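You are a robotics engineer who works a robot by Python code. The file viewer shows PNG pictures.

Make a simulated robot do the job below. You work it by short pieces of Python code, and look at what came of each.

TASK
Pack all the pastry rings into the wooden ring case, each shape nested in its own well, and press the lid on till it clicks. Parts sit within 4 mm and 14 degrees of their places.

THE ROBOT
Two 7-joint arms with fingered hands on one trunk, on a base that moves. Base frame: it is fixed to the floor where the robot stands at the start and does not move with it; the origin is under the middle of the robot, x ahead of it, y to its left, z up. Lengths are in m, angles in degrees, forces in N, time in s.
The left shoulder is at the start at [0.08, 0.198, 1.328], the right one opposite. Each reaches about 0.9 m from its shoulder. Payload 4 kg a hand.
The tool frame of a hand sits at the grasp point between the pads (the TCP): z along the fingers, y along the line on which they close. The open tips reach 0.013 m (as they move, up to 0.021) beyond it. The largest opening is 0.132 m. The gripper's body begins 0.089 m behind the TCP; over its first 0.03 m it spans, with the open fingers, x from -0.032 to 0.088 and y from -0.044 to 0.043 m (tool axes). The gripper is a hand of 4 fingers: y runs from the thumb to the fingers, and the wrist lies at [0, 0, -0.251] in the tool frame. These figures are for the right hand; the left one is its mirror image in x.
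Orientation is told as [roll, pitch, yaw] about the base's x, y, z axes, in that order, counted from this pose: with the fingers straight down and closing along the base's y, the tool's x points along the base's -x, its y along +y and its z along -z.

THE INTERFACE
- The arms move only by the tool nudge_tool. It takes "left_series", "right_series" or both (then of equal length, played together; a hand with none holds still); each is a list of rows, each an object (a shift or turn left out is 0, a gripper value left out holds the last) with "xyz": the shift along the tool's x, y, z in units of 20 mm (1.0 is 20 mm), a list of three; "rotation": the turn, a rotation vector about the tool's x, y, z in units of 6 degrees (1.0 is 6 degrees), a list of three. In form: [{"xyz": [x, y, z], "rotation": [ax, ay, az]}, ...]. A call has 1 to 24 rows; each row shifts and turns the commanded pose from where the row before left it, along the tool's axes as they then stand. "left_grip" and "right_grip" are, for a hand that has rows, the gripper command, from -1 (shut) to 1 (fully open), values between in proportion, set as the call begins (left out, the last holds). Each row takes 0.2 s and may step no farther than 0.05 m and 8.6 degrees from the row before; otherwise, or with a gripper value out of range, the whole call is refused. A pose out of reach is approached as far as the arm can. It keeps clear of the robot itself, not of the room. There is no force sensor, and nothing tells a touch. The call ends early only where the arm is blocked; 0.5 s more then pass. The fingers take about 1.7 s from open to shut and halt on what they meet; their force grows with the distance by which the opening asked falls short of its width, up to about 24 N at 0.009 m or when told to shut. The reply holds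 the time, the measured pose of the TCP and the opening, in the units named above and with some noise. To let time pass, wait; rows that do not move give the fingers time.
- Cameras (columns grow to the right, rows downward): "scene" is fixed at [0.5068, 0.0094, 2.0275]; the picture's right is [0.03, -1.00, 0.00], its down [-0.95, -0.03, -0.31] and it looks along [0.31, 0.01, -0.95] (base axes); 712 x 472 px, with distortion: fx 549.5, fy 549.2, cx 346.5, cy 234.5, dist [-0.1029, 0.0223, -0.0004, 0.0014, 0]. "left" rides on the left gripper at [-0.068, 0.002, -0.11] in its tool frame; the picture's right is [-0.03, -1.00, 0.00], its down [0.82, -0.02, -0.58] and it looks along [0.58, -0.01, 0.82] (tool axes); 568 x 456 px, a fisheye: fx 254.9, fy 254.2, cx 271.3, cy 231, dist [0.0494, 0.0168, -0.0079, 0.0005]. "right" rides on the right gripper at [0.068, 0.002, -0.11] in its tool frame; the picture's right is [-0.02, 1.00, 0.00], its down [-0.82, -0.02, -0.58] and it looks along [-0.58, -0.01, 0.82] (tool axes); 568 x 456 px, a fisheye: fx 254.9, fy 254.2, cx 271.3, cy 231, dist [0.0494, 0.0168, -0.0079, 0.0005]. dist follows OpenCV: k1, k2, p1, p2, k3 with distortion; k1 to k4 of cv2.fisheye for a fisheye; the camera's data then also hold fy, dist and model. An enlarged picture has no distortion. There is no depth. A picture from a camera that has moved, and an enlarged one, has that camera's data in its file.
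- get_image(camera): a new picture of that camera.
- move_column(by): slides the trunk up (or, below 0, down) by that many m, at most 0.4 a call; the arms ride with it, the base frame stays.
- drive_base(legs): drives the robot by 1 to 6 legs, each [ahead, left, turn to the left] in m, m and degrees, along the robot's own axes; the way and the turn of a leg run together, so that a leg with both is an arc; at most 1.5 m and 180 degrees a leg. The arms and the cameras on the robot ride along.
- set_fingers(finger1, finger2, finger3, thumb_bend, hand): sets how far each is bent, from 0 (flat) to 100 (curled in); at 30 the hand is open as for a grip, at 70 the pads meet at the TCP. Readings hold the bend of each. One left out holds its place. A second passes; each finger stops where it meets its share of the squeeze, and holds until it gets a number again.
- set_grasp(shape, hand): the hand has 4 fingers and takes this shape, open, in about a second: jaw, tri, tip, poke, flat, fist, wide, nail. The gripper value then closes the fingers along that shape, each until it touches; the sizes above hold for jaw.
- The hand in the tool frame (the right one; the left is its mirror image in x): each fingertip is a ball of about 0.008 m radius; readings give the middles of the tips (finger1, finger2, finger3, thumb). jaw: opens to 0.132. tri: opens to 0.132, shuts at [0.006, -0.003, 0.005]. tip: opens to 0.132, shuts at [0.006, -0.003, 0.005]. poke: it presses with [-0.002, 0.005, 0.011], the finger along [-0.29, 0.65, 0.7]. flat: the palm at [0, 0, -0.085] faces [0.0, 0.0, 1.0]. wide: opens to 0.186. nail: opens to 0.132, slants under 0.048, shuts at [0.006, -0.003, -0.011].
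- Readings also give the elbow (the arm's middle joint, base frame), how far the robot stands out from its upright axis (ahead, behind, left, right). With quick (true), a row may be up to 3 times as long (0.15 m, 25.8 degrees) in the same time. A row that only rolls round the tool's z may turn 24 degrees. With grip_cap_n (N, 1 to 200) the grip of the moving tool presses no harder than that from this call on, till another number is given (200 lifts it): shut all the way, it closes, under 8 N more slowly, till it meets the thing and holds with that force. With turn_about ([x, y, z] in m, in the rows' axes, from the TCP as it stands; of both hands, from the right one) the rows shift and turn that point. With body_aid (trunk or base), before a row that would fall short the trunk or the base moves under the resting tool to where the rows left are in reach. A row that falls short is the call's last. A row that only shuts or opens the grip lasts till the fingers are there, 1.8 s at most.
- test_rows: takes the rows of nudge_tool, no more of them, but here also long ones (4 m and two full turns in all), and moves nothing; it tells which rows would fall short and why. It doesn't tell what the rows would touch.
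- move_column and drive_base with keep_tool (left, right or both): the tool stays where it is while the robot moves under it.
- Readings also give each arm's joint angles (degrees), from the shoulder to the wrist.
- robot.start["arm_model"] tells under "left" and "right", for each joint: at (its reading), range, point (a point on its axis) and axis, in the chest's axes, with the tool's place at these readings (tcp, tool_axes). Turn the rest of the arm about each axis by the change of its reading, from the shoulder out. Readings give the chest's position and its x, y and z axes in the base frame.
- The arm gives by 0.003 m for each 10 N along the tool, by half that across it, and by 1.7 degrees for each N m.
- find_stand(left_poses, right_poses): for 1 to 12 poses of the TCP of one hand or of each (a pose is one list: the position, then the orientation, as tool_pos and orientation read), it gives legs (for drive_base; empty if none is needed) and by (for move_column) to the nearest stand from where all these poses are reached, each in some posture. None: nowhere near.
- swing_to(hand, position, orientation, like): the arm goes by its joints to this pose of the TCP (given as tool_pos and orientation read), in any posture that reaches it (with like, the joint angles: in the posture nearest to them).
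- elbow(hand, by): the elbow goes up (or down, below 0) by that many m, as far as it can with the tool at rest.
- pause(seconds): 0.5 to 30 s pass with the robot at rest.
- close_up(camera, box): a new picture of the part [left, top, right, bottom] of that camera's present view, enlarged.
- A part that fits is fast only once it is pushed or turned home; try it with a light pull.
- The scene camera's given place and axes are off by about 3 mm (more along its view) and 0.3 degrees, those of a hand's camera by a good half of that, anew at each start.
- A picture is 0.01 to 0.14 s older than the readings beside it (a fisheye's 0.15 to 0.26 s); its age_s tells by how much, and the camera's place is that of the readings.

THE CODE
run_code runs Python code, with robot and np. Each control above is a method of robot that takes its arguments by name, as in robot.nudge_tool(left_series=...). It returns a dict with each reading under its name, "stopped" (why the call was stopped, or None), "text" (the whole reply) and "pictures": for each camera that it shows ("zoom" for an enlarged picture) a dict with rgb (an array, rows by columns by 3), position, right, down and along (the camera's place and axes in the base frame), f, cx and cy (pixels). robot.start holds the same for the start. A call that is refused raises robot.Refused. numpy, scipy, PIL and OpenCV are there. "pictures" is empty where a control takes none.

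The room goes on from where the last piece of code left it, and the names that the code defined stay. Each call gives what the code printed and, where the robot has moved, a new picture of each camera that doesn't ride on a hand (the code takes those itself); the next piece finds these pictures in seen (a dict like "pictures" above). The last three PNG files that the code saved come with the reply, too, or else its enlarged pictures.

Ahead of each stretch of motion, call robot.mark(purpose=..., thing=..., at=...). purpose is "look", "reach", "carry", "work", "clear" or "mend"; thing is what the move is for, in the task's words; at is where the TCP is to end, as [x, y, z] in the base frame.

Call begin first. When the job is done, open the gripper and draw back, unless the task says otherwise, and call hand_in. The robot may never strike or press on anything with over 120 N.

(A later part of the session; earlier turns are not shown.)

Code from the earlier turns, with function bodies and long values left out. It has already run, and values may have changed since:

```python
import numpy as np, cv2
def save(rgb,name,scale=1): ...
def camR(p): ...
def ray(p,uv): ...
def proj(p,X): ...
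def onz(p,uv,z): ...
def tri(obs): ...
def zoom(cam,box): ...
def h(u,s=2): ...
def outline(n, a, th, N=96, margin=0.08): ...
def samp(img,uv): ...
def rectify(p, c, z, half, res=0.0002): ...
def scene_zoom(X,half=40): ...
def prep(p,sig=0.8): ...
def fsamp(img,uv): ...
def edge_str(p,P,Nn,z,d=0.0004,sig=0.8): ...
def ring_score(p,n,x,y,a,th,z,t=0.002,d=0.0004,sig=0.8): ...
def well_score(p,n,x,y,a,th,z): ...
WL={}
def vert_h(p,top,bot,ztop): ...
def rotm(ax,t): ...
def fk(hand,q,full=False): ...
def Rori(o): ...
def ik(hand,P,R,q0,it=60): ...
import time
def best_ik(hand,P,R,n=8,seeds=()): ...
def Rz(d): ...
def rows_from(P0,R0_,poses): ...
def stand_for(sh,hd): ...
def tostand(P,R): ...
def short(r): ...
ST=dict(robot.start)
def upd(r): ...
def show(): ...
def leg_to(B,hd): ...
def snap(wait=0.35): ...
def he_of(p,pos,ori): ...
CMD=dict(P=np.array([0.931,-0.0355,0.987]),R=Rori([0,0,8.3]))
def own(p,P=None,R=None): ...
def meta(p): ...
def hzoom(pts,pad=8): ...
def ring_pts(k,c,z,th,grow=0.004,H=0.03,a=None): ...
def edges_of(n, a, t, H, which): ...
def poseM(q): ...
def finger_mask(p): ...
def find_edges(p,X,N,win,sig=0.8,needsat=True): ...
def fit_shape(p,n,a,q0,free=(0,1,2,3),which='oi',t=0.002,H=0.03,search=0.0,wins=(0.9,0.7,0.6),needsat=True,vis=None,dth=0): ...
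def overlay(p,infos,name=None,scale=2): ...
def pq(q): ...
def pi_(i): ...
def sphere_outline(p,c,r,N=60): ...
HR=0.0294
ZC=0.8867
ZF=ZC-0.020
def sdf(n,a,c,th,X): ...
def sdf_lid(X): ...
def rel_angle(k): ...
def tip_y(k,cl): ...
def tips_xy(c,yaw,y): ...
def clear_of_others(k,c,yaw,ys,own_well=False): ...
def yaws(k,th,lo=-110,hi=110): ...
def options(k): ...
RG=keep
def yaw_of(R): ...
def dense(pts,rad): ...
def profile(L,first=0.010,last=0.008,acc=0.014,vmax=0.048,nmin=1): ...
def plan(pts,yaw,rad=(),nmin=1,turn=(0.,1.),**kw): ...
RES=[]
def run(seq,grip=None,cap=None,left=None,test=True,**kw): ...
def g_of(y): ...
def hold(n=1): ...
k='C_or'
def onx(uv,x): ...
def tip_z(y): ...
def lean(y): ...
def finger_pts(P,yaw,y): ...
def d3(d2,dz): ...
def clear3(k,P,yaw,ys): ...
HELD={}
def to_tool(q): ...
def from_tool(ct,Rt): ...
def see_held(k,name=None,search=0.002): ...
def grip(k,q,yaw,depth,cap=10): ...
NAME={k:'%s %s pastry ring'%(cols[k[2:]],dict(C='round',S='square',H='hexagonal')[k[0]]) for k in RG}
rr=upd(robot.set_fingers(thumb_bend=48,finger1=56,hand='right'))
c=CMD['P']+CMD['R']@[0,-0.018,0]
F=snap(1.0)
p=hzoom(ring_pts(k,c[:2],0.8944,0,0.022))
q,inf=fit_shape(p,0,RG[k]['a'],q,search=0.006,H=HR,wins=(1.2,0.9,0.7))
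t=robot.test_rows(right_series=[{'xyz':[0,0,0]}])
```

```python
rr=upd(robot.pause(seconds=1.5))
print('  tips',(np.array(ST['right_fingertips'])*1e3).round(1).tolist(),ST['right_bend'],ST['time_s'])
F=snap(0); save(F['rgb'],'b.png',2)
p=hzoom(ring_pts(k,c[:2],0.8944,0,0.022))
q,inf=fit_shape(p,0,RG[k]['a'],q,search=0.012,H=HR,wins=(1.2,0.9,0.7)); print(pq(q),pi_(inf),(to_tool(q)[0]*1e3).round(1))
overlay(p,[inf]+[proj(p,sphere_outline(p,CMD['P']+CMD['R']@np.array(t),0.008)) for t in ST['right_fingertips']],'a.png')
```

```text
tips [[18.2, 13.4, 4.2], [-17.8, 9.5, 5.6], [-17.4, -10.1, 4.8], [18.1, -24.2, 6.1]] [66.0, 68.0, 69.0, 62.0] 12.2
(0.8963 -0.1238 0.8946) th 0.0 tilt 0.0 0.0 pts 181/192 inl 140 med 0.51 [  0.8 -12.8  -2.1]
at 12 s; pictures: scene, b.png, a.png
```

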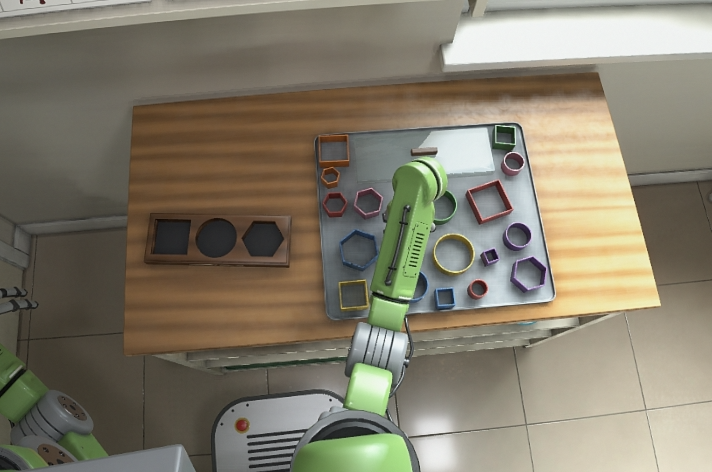

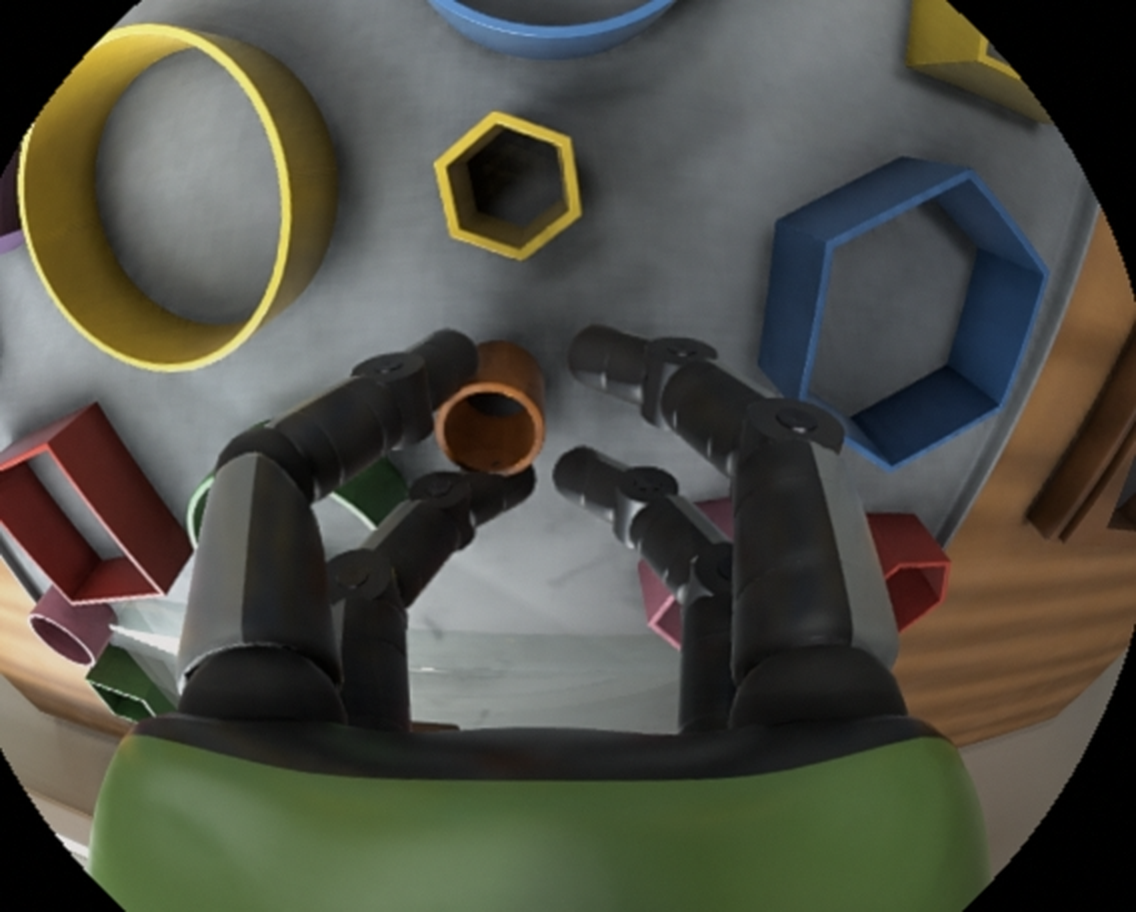

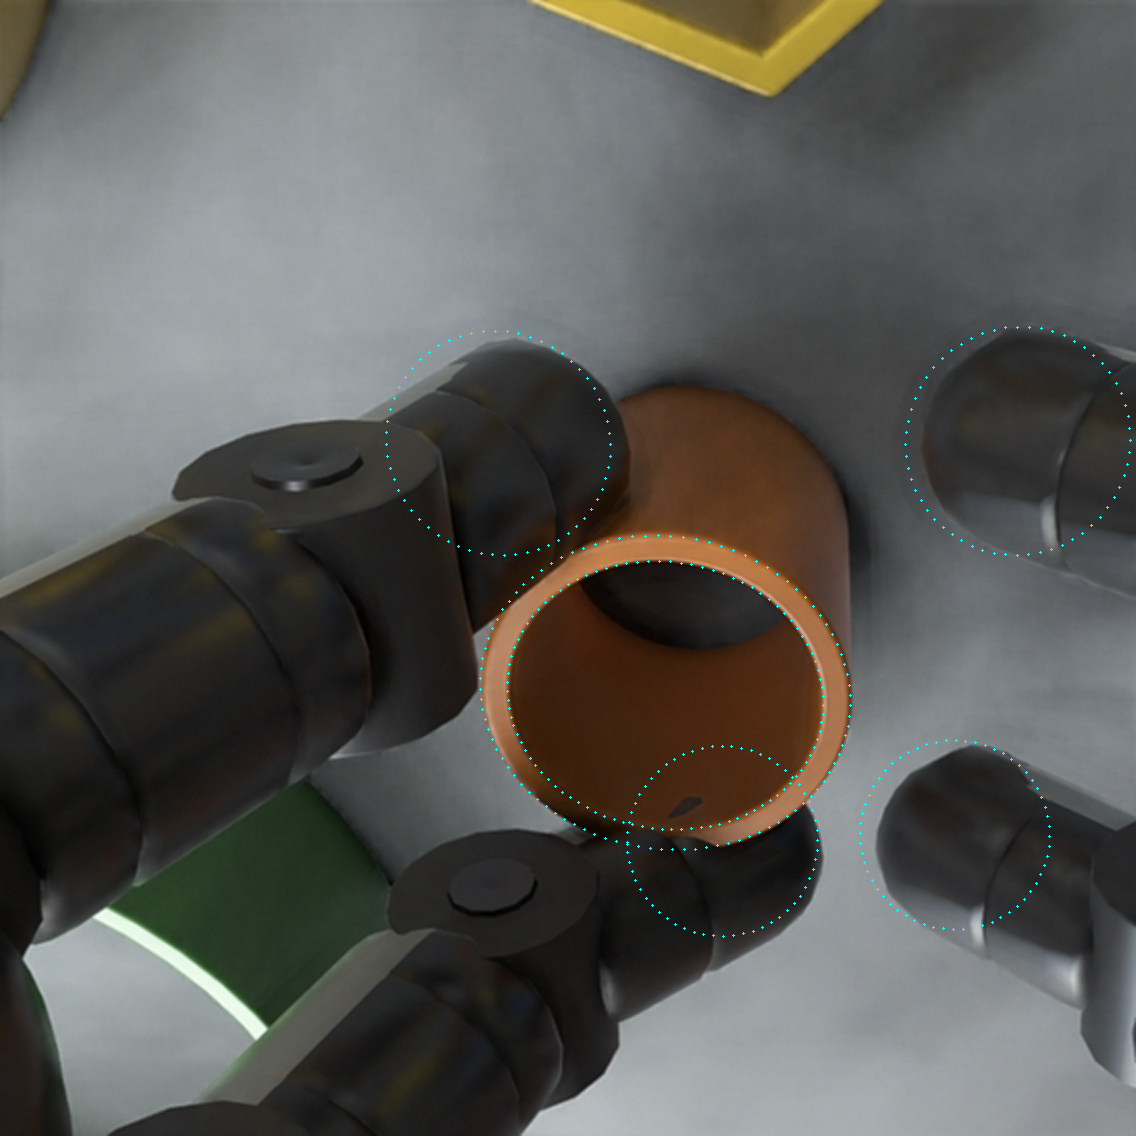

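```python
run(hold(1),cap=16,test=False)
rr=upd(robot.set_fingers(thumb_bend=48,finger1=56,hand='right'))
print('  tips',(np.array(ST['right_fingertips'])*1e3).round(1).tolist(),ST['right_bend'],ST['time_s'])
F=snap(); save(F['rgb'],'b.png',2)
p=hzoom(ring_pts(k,c[:2],0.8944,0,0.022))
q,inf=fit_shape(p,0,RG[k]['a'],q,search=0.012,H=HR,wins=(1.2,0.9,0.7)); print(pq(q),pi_(inf),(to_tool(q)[0]*1e3).round(1))
overlay(p,[inf]+[proj(p,sphere_outline(p,CMD['P']+CMD['R']@np.array(t),0.008)) for t in ST['right_fingertips']],'a.png')
```

```text
t 12.9 rows 1 err [ 1.1  2.4 -0. ] ori [0.  0.2 0. ] w 48.6 chest z 1.3308
  tips [[17.1, 31.4, 5.1], [-17.8, 9.5, 5.6], [-17.5, -11.0, 5.2], [19.5, -44.4, 4.1]] [56.0, 68.0, 68.0, 48.0] 13.8
(0.8948 -0.1266 0.8934) th 0.0 tilt 0.0 0.0 pts 191/192 inl 159 med 0.35 [  2.7 -15.3  -0.9]
at 14 s; pictures: scene, b.png, a.png
```

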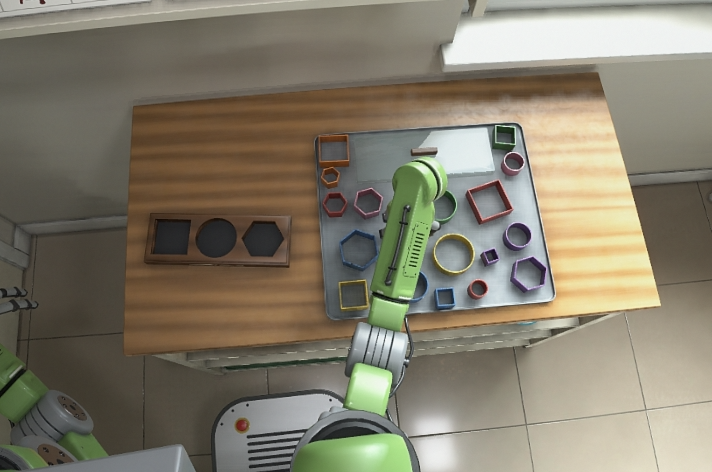

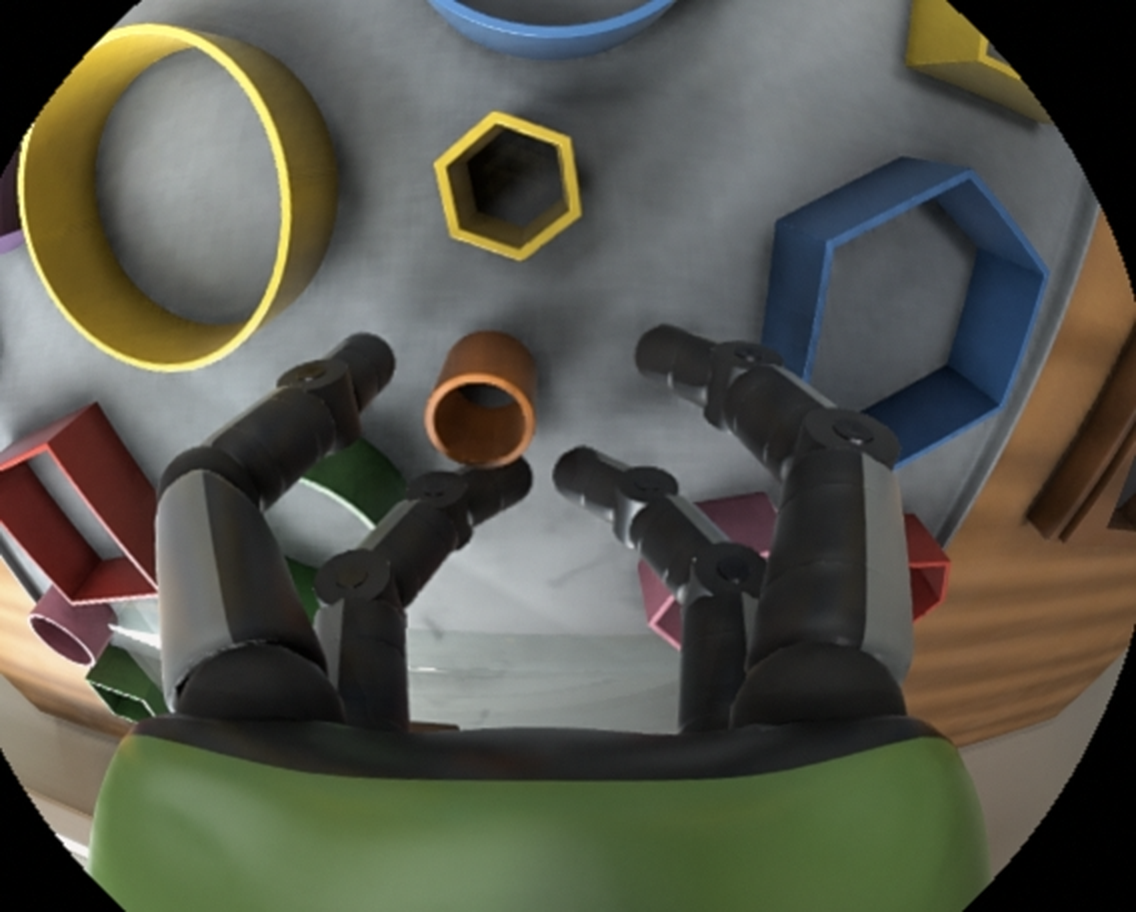

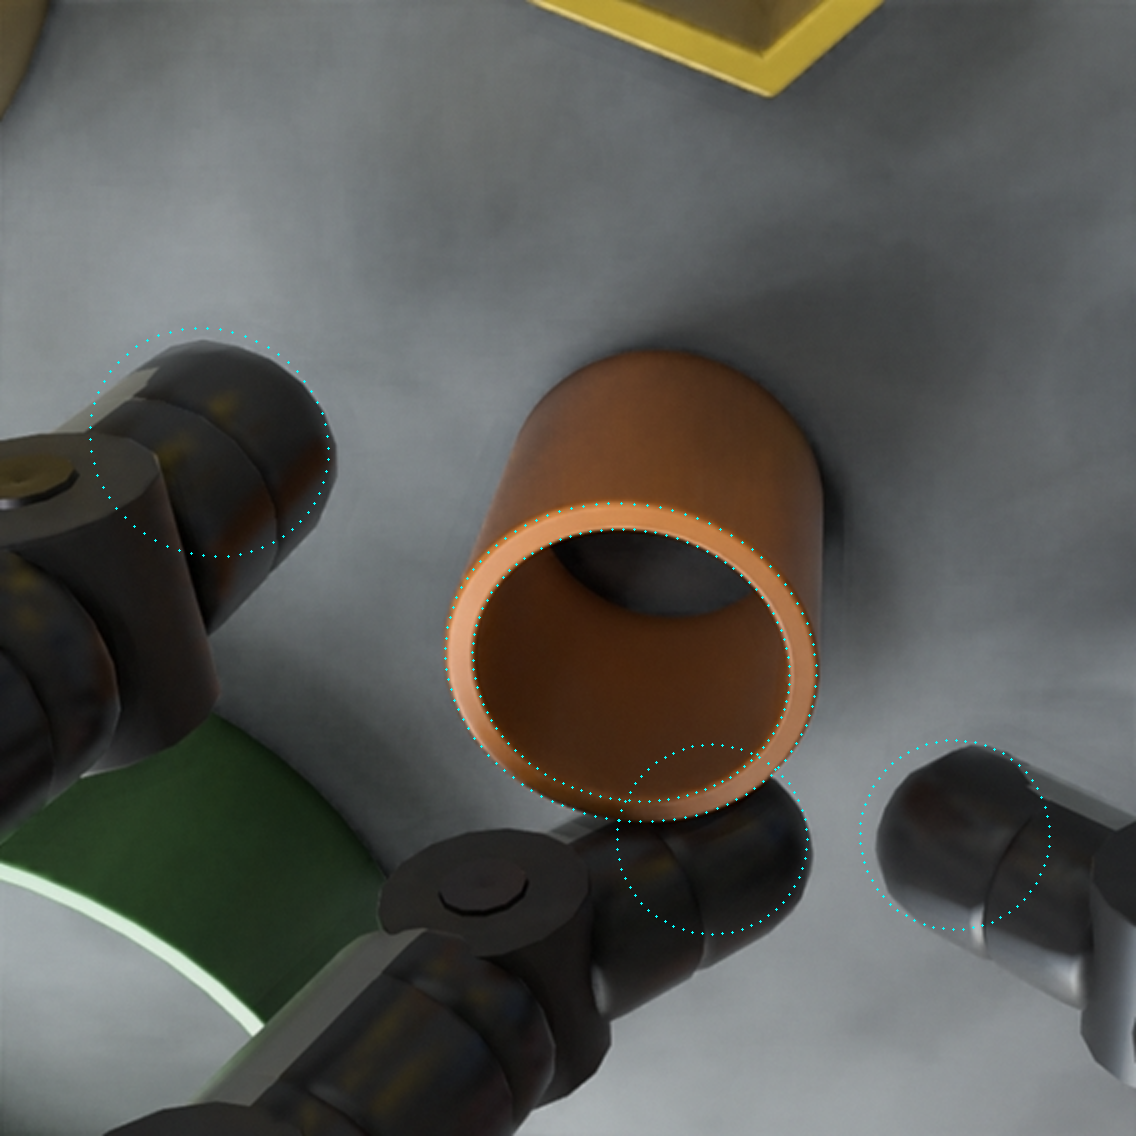

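```python
RB=0.0074
RG[k]['c']=q[:2].copy()
P=np.r_[q[:2]-(CMD['R']@[0.018,0,0])[:2],CMD['P'][2]]
robot.mark(purpose='mend',thing=NAME[k]+' (pinch it anew)',at=P.tolist())
run(plan([P],10,first=0.006,last=0.005,acc=0.006),cap=8); HELD['pose']=to_tool(q)
rr=upd(robot.set_fingers(thumb_bend=70,finger1=70,hand='right'))
print('  tips',(np.array(ST['right_fingertips'])*1e3).round(1).tolist(),ST['right_bend'],ST['time_s'])
F=snap(); save(F['rgb'],'b.png',2)
p,qh,inf=see_held(k,search=0.005)
overlay(p,[inf]+[proj(p,sphere_outline(p,CMD['P']+CMD['R']@np.array(t),RB)) for t in ST['right_fingertips']],'a.png')
```

```text
t 14.9 rows 3 err [0.6 2.6 1.1] ori [0.  0.3 0. ] w 60.7 chest z 1.3308
  tips [[17.9, 24.6, 8.4], [-17.8, 9.5, 5.6], [-17.5, -11.0, 5.2], [19.4, -26.2, 7.8]] [59.0, 68.0, 68.0, 62.0] 16.1
  held (0.8961 -0.1279 0.8932) th -0.0 tilt 0.0 0.1 pts 251/252 inl 225 med 0.34 in tool [16.9 -1.4 -0.8]
at 16 s; pictures: scene, b.png, a.png
```

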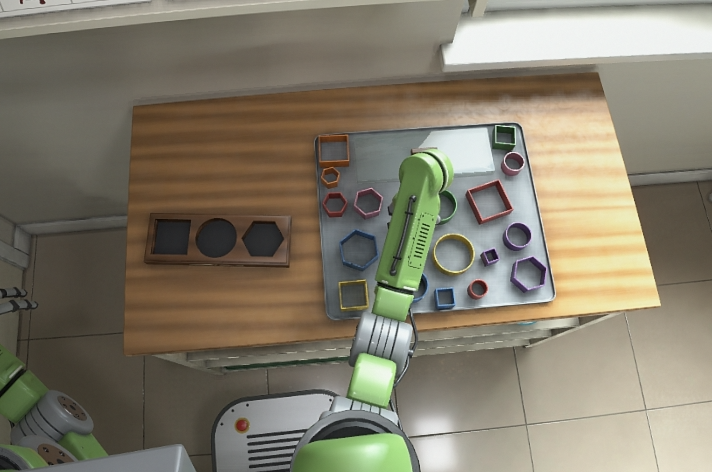

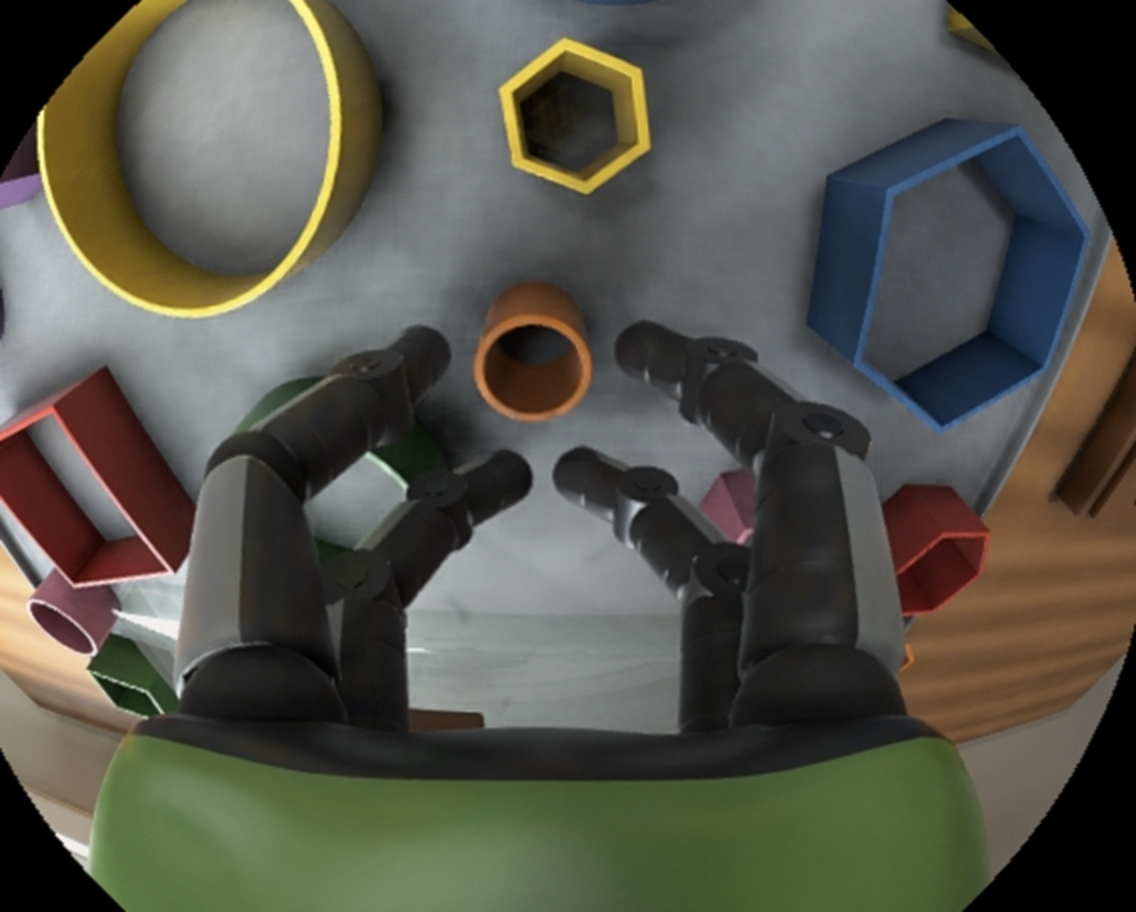

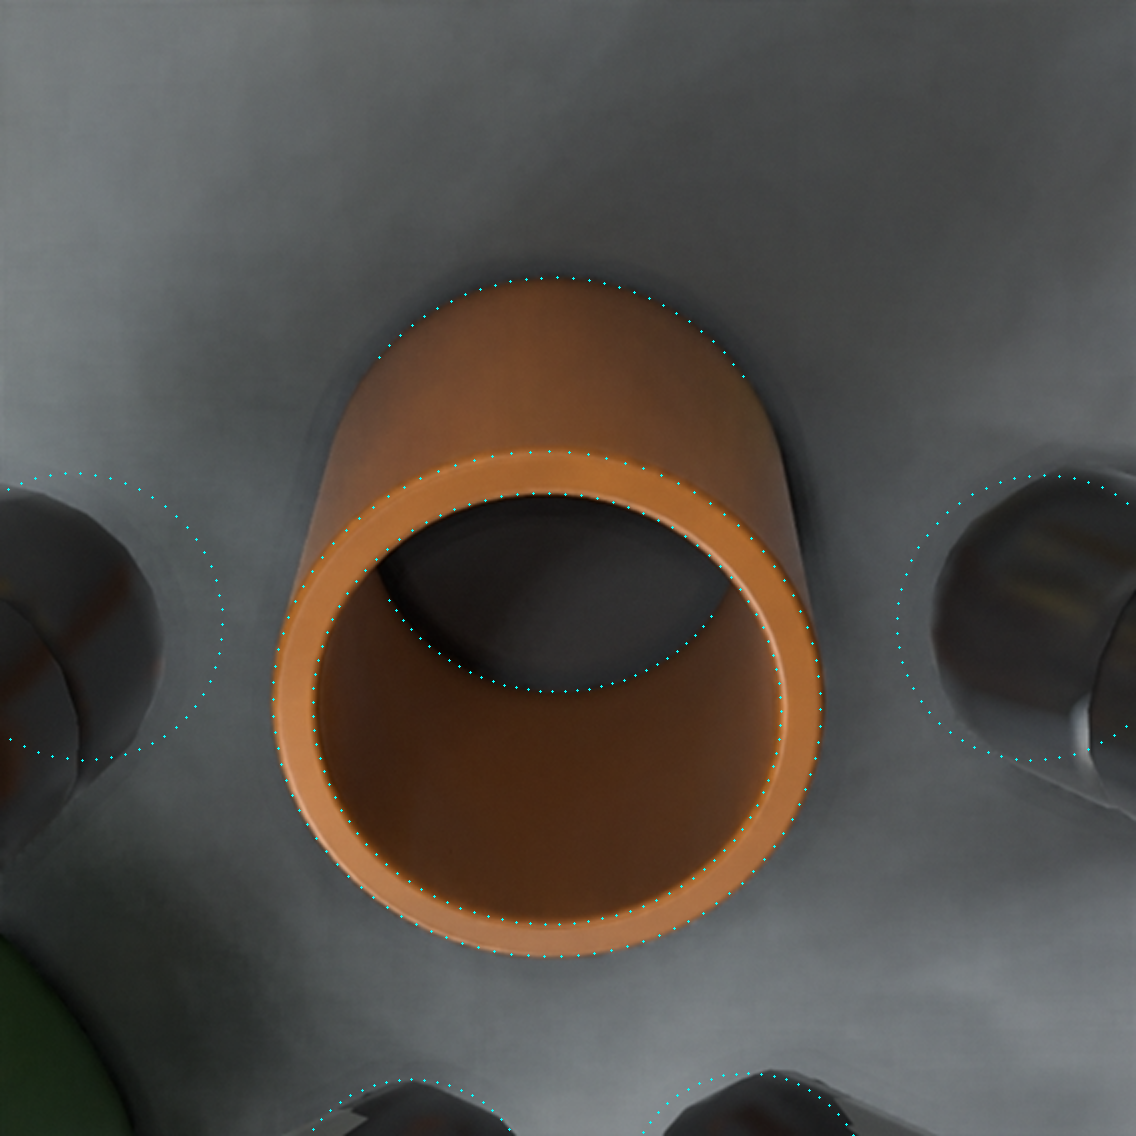

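```python
def tips(): print('  tips',(np.array(ST['right_fingertips'])*1e3).round(1).tolist(),ST['right_bend'],ST['time_s'])
def tipov(p): return [proj(p,sphere_outline(p,CMD['P']+CMD['R']@np.array(t),RB)) for t in ST['right_fingertips']]
rr=upd(robot.pause(seconds=1.0)); tips()
F=snap(0); save(F['rgb'],'b.png',2)
p,qh,inf=see_held(k,search=0.004)
overlay(p,[inf]+tipov(p),'a.png')
```

```text
tips [[18.1, 24.2, 8.3], [-17.8, 9.5, 5.6], [-17.5, -11.0, 5.2], [18.0, -15.9, 7.0]] [60.0, 68.0, 68.0, 68.0] 17.1
  held (0.8957 -0.1231 0.8931) th -0.0 tilt -1.0 -0.2 pts 249/252 inl 205 med 0.35 in tool [16.4  3.3 -0.7]
at 17 s; pictures: scene, b.png, a.png
```

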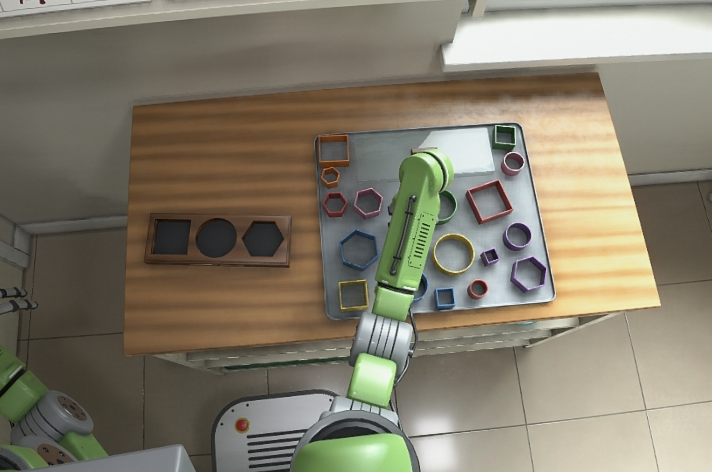

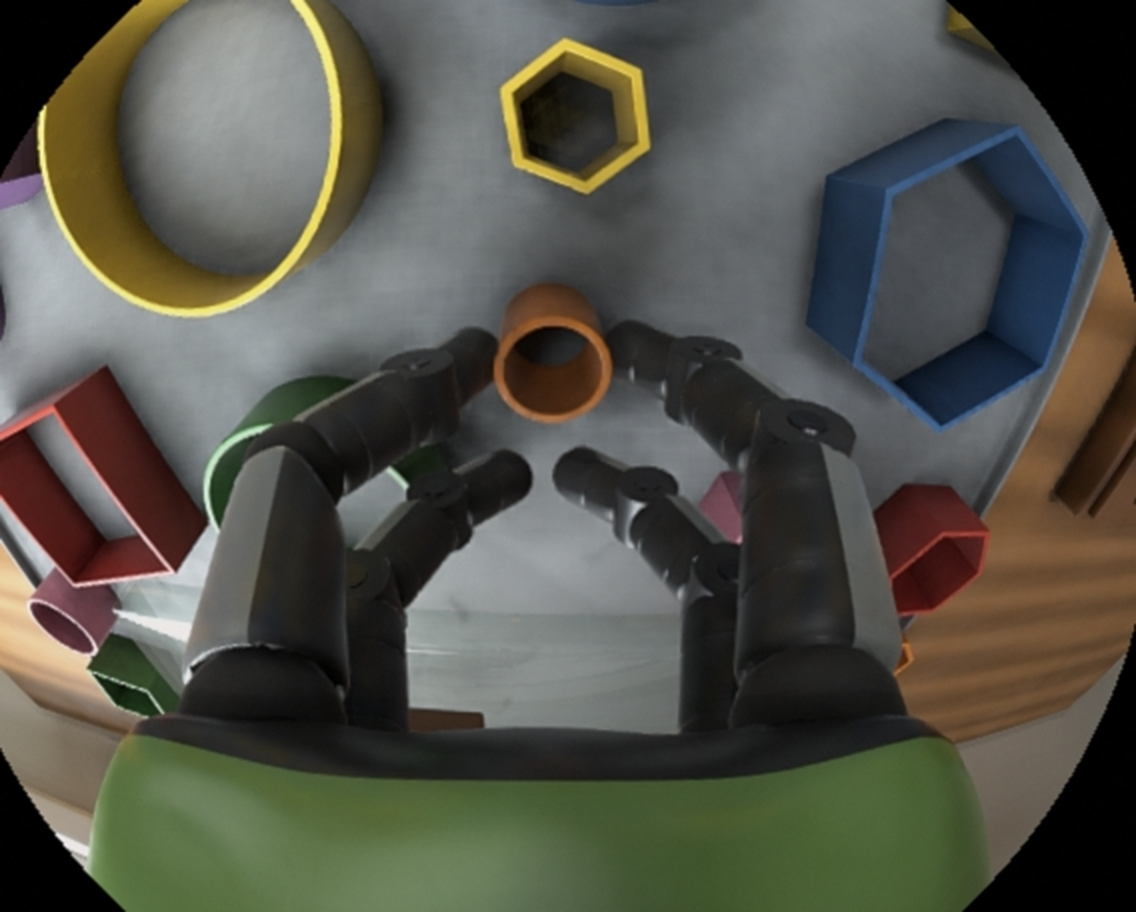

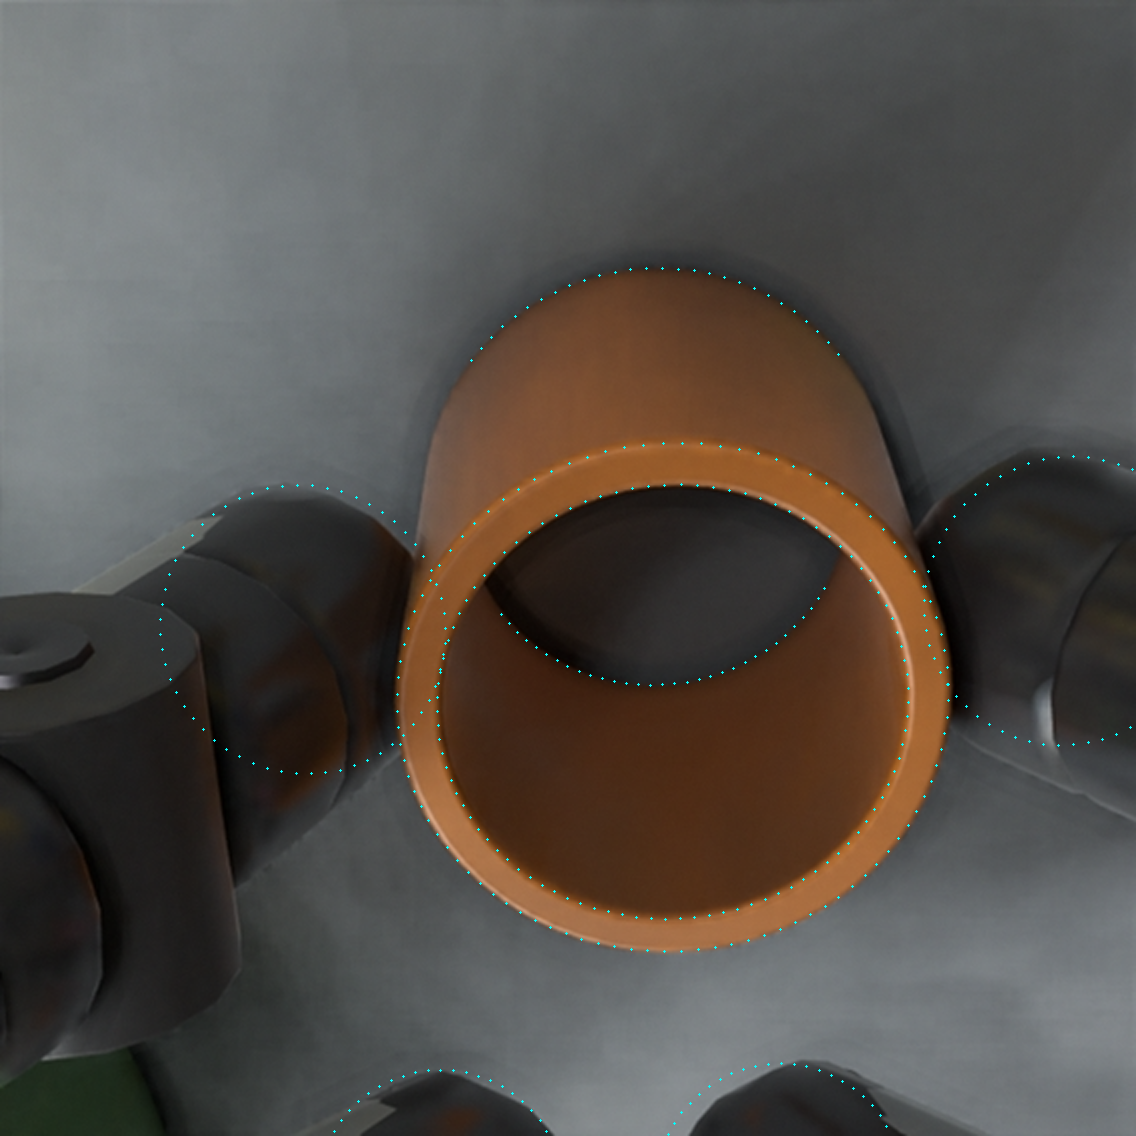

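```python
def tcp_for(c,ztop,yaw,mid=True):
    ct,Rt=HELD['pose']; R=Rori([0,0,yaw]); ax=R@Rt[:,2]
    off=R@ct; lat=off-(ax*HR*0.6 if mid else 0)
    return np.array([c[0]-lat[0],c[1]-lat[1],ztop-off[2]])
def carry(k,yaw,zh=None,lift=0.048,via=()):
    w=WL[k[0]]; first=not any(r['at']=='well' and j[0]==k[0] for j,r in RG.items())
    zh=zh or (ZF+2*HR+0.009); P=tcp_for(w['c'],zh,yaw); zc=max(P[2]+0.006,CMD['P'][2]+lift)
    d=P[:2]-CMD['P'][:2]; d/=np.linalg.norm(d)
    pts=[np.r_[CMD['P'][:2],zc]]+[np.r_[v,zc] for v in via]+[np.r_[P[:2]-0.06*d,zc],P]
    seq=plan(pts,yaw,rad=[(zc-CMD['P'][2]-0.032,0.03)]+[(0.1,0.1)]*len(via)+[(0.03,0.03)],first=0.008,acc=0.011,last=0.006)
    robot.mark(purpose='carry',thing=NAME[k],at=tcp_for(w['c'],ZF+HR,yaw).tolist())
    run(seq); RG[k]['at']='hand'
def see_well(key,search=0.003):
    w=WL[key]; P,_=outline(w['n'],w['a']+0.006,w['th'],48,0); p=hzoom(np.c_[P+w['c'],np.full(len(P),ZC)])
    q,inf=fit_shape(p,w['n'],w['a'],[*w['c'],ZC,w['th']],which='o',search=search,wins=(1.5,1.0,0.7,0.6))
    print('  well',key,pq(q),pi_(inf),'d',((q[:2]-w['c'])*1e3).round(1)); return p,q,inf
carry(k,20); tips()
F=snap(); p,qh,inf=see_held(k); pw,qw,iw=see_well('C')
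overlay(p,[inf],'a.png'); overlay(pw,[iw],'b.png')
```

```text
t 20.5 rows 14 err [-1.9  2.6  0.3] ori [0.1 0.2 0.2] w 24.5 chest z 1.3313
  tips [[17.4, 24.6, 9.5], [-17.8, 9.5, 5.6], [-17.5, -11.0, 5.2], [17.5, -14.0, 6.0]] [59.0, 68.0, 68.0, 68.0] 20.5
  held (0.8643 0.3017 0.9362) th 10.0 tilt -1.5 1.6 pts 154/250 inl 78 med 0.99 in tool [15.6  4.7 -2.4]
  well C (0.8669 0.3011 0.8879) th 0.8 tilt 0.0 0.0 pts 79/96 inl 79 med 0.11 d [2.7 1.3]
at 21 s; pictures: scene, a.png, b.png
```

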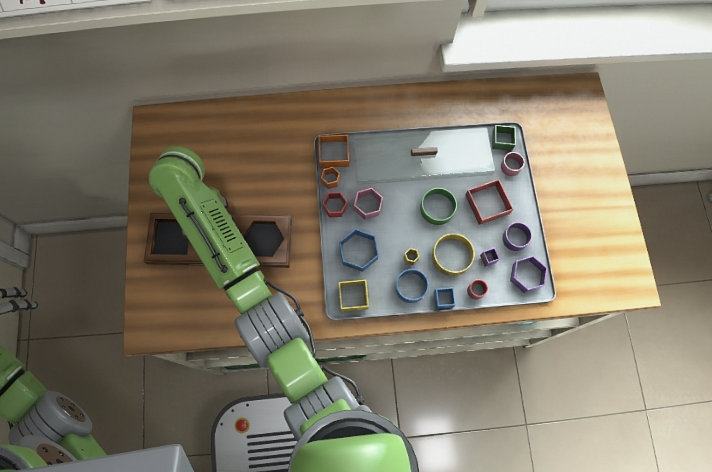

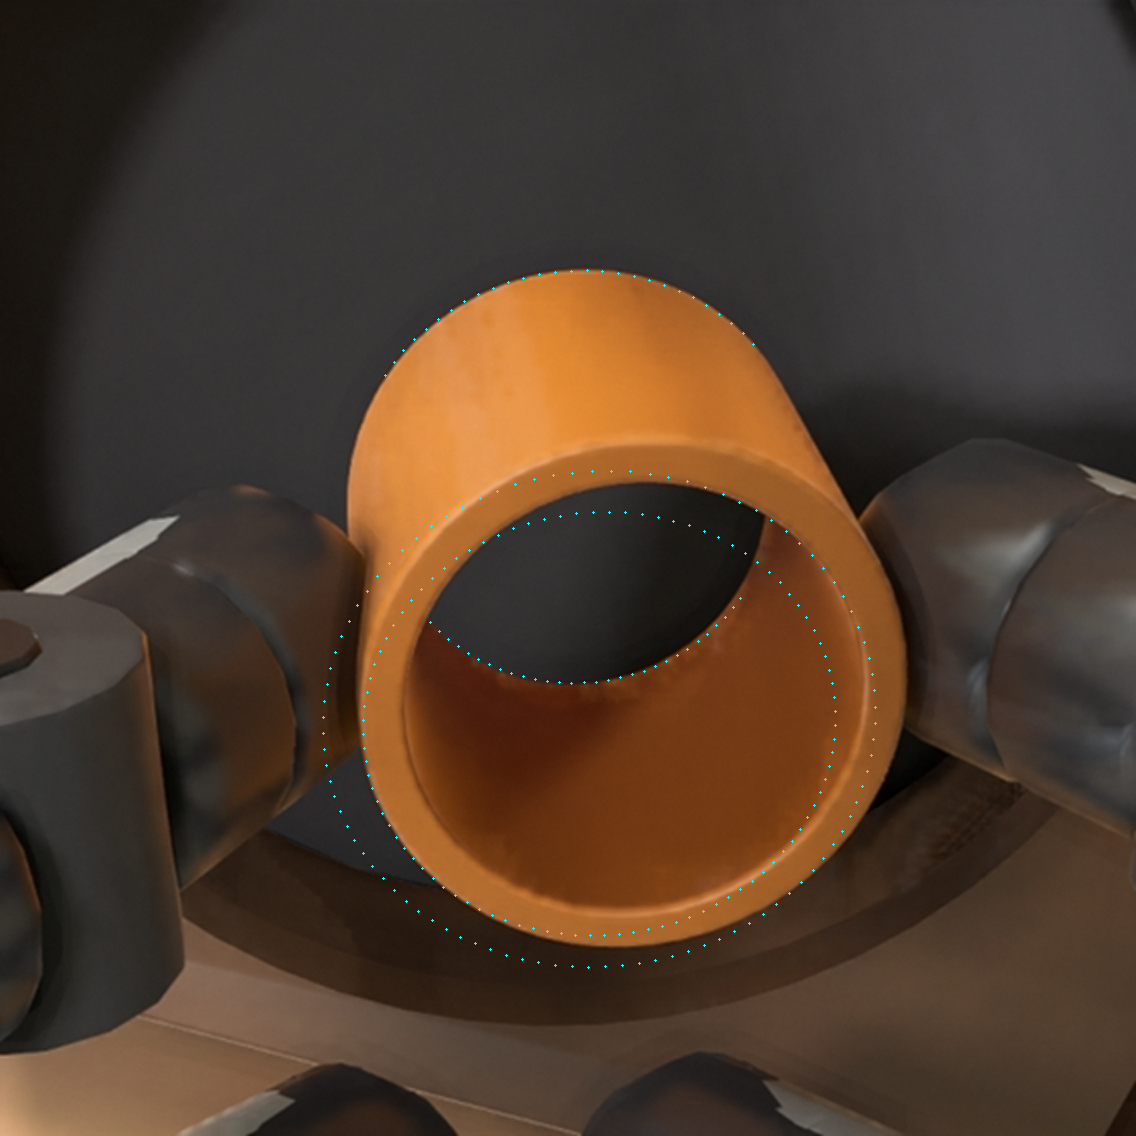

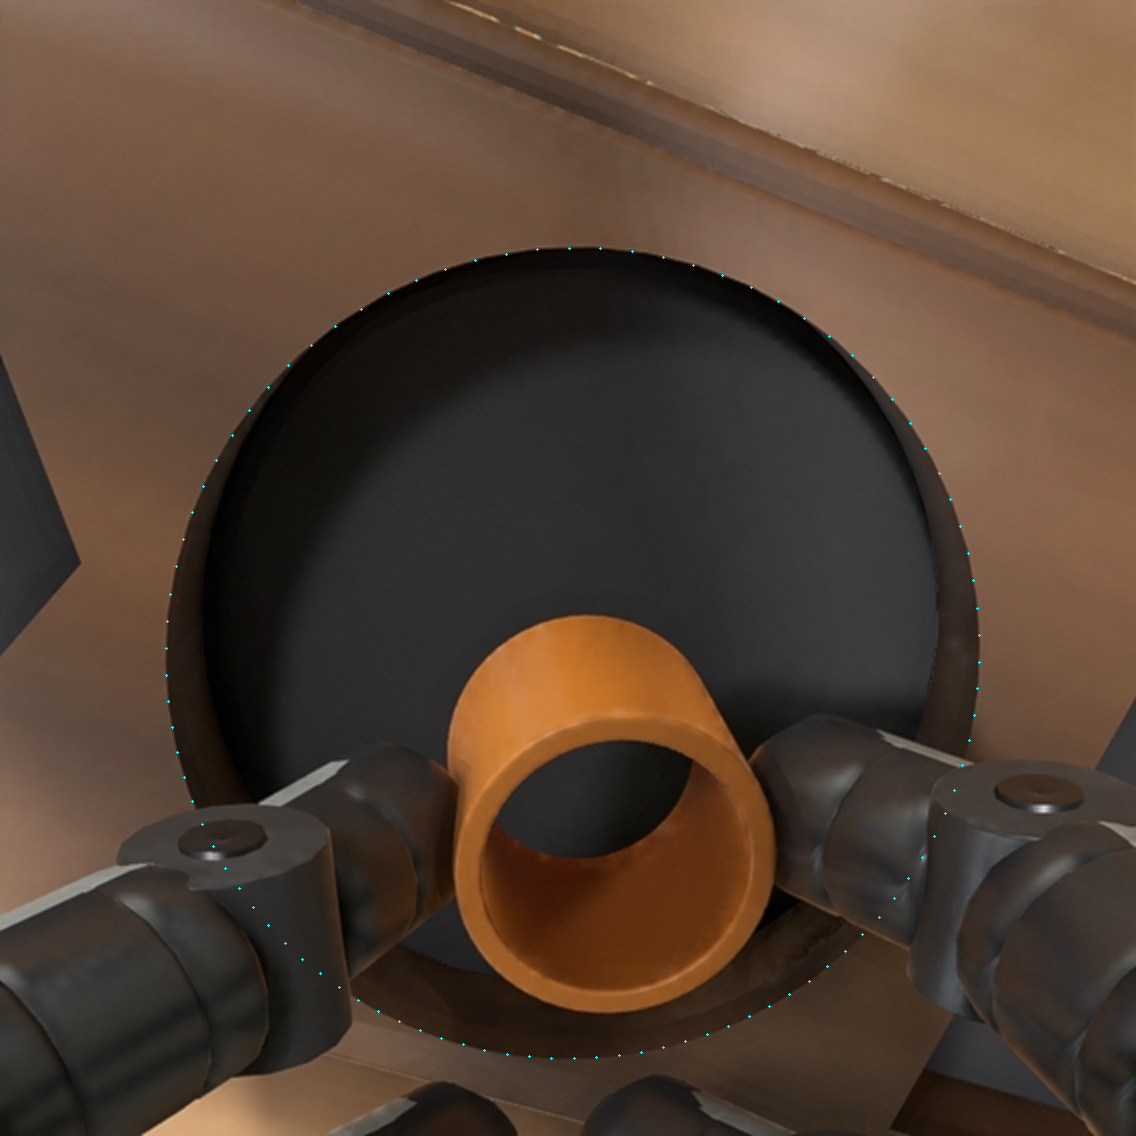

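```python
def fit6(p,k,q0,tilts=(0,),shifts=(0,),vis=None):
    r=RG[k]; best=None
    for tx in tilts:
      for ty in tilts:
        for sx in shifts:
          for sy in shifts:
            q=np.array(q0,float).copy(); q[4:6]+=np.radians([tx,ty]); q[:2]+=[sx,sy]
            try:
                q,inf=fit_shape(p,r['n'],r['a'],q,free=(0,1,2,3),which='oi',H=HR,wins=(1.0,0.9),vis=vis)
                q,inf=fit_shape(p,r['n'],r['a'],q,free=(0,1,2,3,4,5),which='oibj',H=HR,wins=(2.0,1.0,0.7,0.5),vis=vis)
            except Exception as e: continue
            if best is None or inf['inl']>best[1]['inl']: best=(q,inf)
    return best
def see_held(k,wide=False):
    r=RG[k]; q0=from_tool(*HELD['pose']); p=hzoom(ring_pts(k,q0[:2],q0[2],q0[3],0.008))
    q,inf=fit6(p,k,q0)
    if wide or inf['inl']<0.6*inf['nv']:
        q0[4:6]=0; b=fit6(p,k,q0,tilts=(-5,0,5),shifts=(-0.002,0,0.002))
        if b[1]['inl']>inf['inl']: q,inf=b
    HELD['pose']=to_tool(q); print('  held',pq(q),pi_(inf),'in tool',(HELD['pose'][0]*1e3).round(1))
    return p,q,inf
t0=time.time(); p,qh,inf=see_held(k,True); overlay(p,[inf],'a.png'); print(time.time()-t0)
```

```text
held (0.8632 0.3032 0.9345) th 10.0 tilt -4.2 -1.7 pts 250/252 inl 156 med 0.57 in tool [16.2  6.6 -0.7]
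19.917938709259033
at 21 s; pictures: a.png
```

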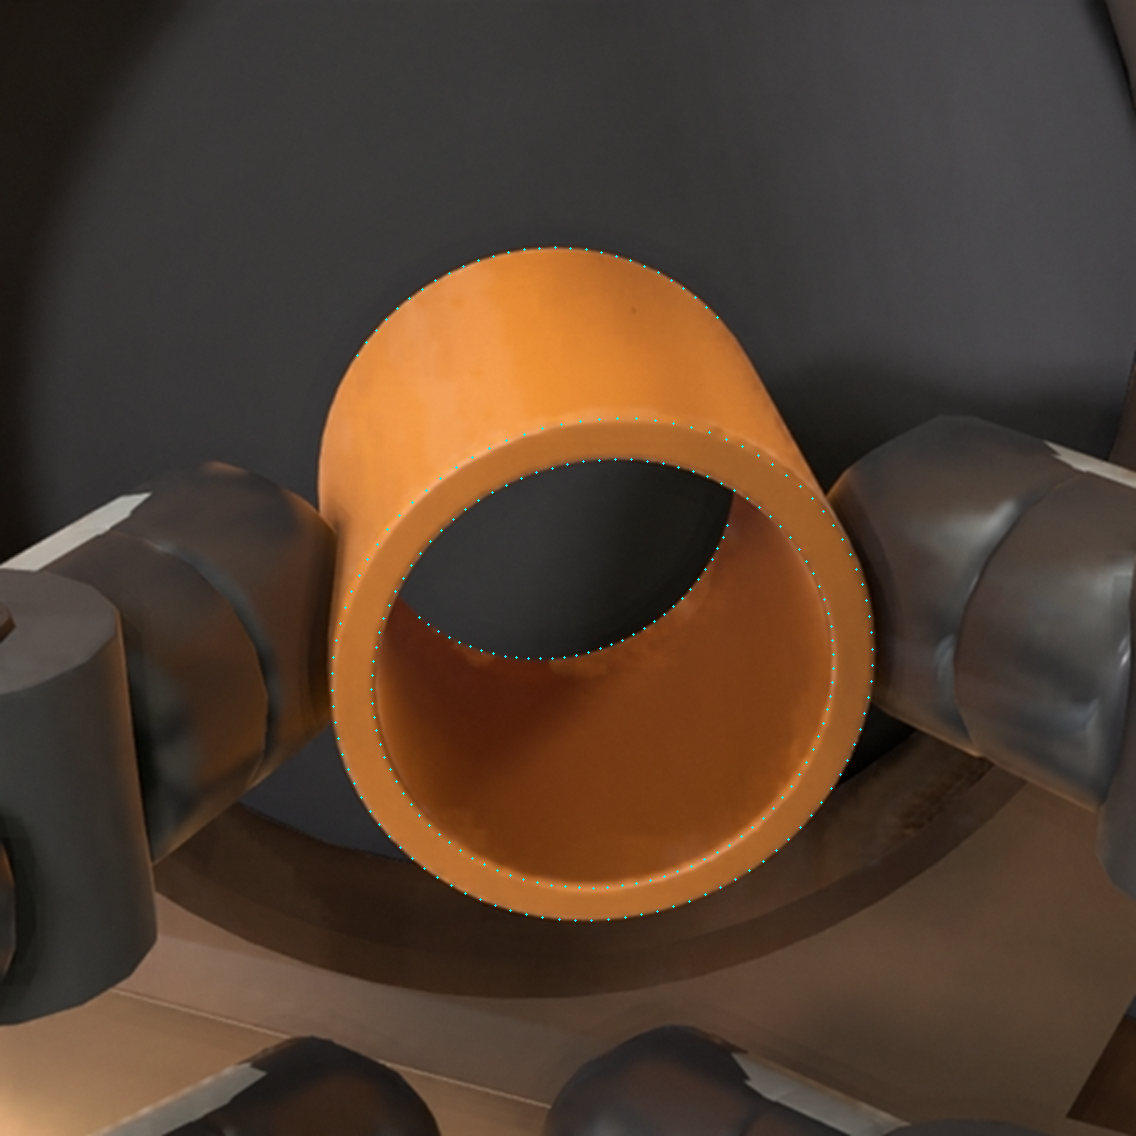

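```python
def tcp_foot(c,zfloor,yaw,fr=1.0,gap=0.0):
    ct,Rt=HELD['pose']; R=Rori([0,0,yaw]); ax=R@Rt[:,2]; off=R@ct; a=RG[HELD['k']]['a']
    foot=off-ax*HR; lat=off-ax*HR*fr; low=foot[2]-a*np.hypot(ax[0],ax[1])
    return np.array([c[0]-lat[0],c[1]-lat[1],zfloor+gap-low])
WL['C']['c']=qw[:2].copy(); ZC=qw[2]; ZF=ZC-0.020
e0=RES[-1]
P=tcp_foot(qw[:2],ZF,20,gap=-0.0003); print(P,clear3(k,P,20,[0.011]))
robot.mark(purpose='carry',thing=NAME[k],at=P.tolist())
Pm=np.r_[P[:2],CMD['P'][2]-0.006]
run(plan([Pm,P],20,rad=[(0.004,0.004)],first=0.008,acc=0.005,last=0.004)); tips()
F=snap(); p,qh,inf=see_held(k); pw,qw,iw=see_well('C')
R_,c_=poseM(qh); print('foot - well',((c_-R_[:,2]*HR-qw[:3]+[0,0,0.02])*1e3).round(1))
overlay(p,[inf],'a.png'); overlay(pw,[iw],'b.png')
```

```text
[0.8835039  0.30259905 0.89734001] (np.float64(2.3), 'case')
  t 22.0 rows 5 err [0.1 4.4 0.9] ori [-0.1  0.   0.1] w 24.3 chest z 1.3314
  tips [[18.2, 26.3, 9.8], [-17.8, 9.5, 5.6], [-17.5, -11.0, 5.2], [18.4, -13.6, 7.3]] [58.0, 68.0, 68.0, 68.0] 22.0
  held (0.8660 0.3032 0.8983) th 10.0 tilt -3.7 -1.7 pts 251/252 inl 145 med 0.75 in tool [16.2  6.5 -1. ]
  well C (0.8657 0.2986 0.8871) th 0.8 tilt 0.0 0.0 pts 67/96 inl 65 med 0.14 d [-1.2 -2.5]
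foot - well [1.2 2.7 1.9]
at 22 s; pictures: scene, a.png, b.png
```

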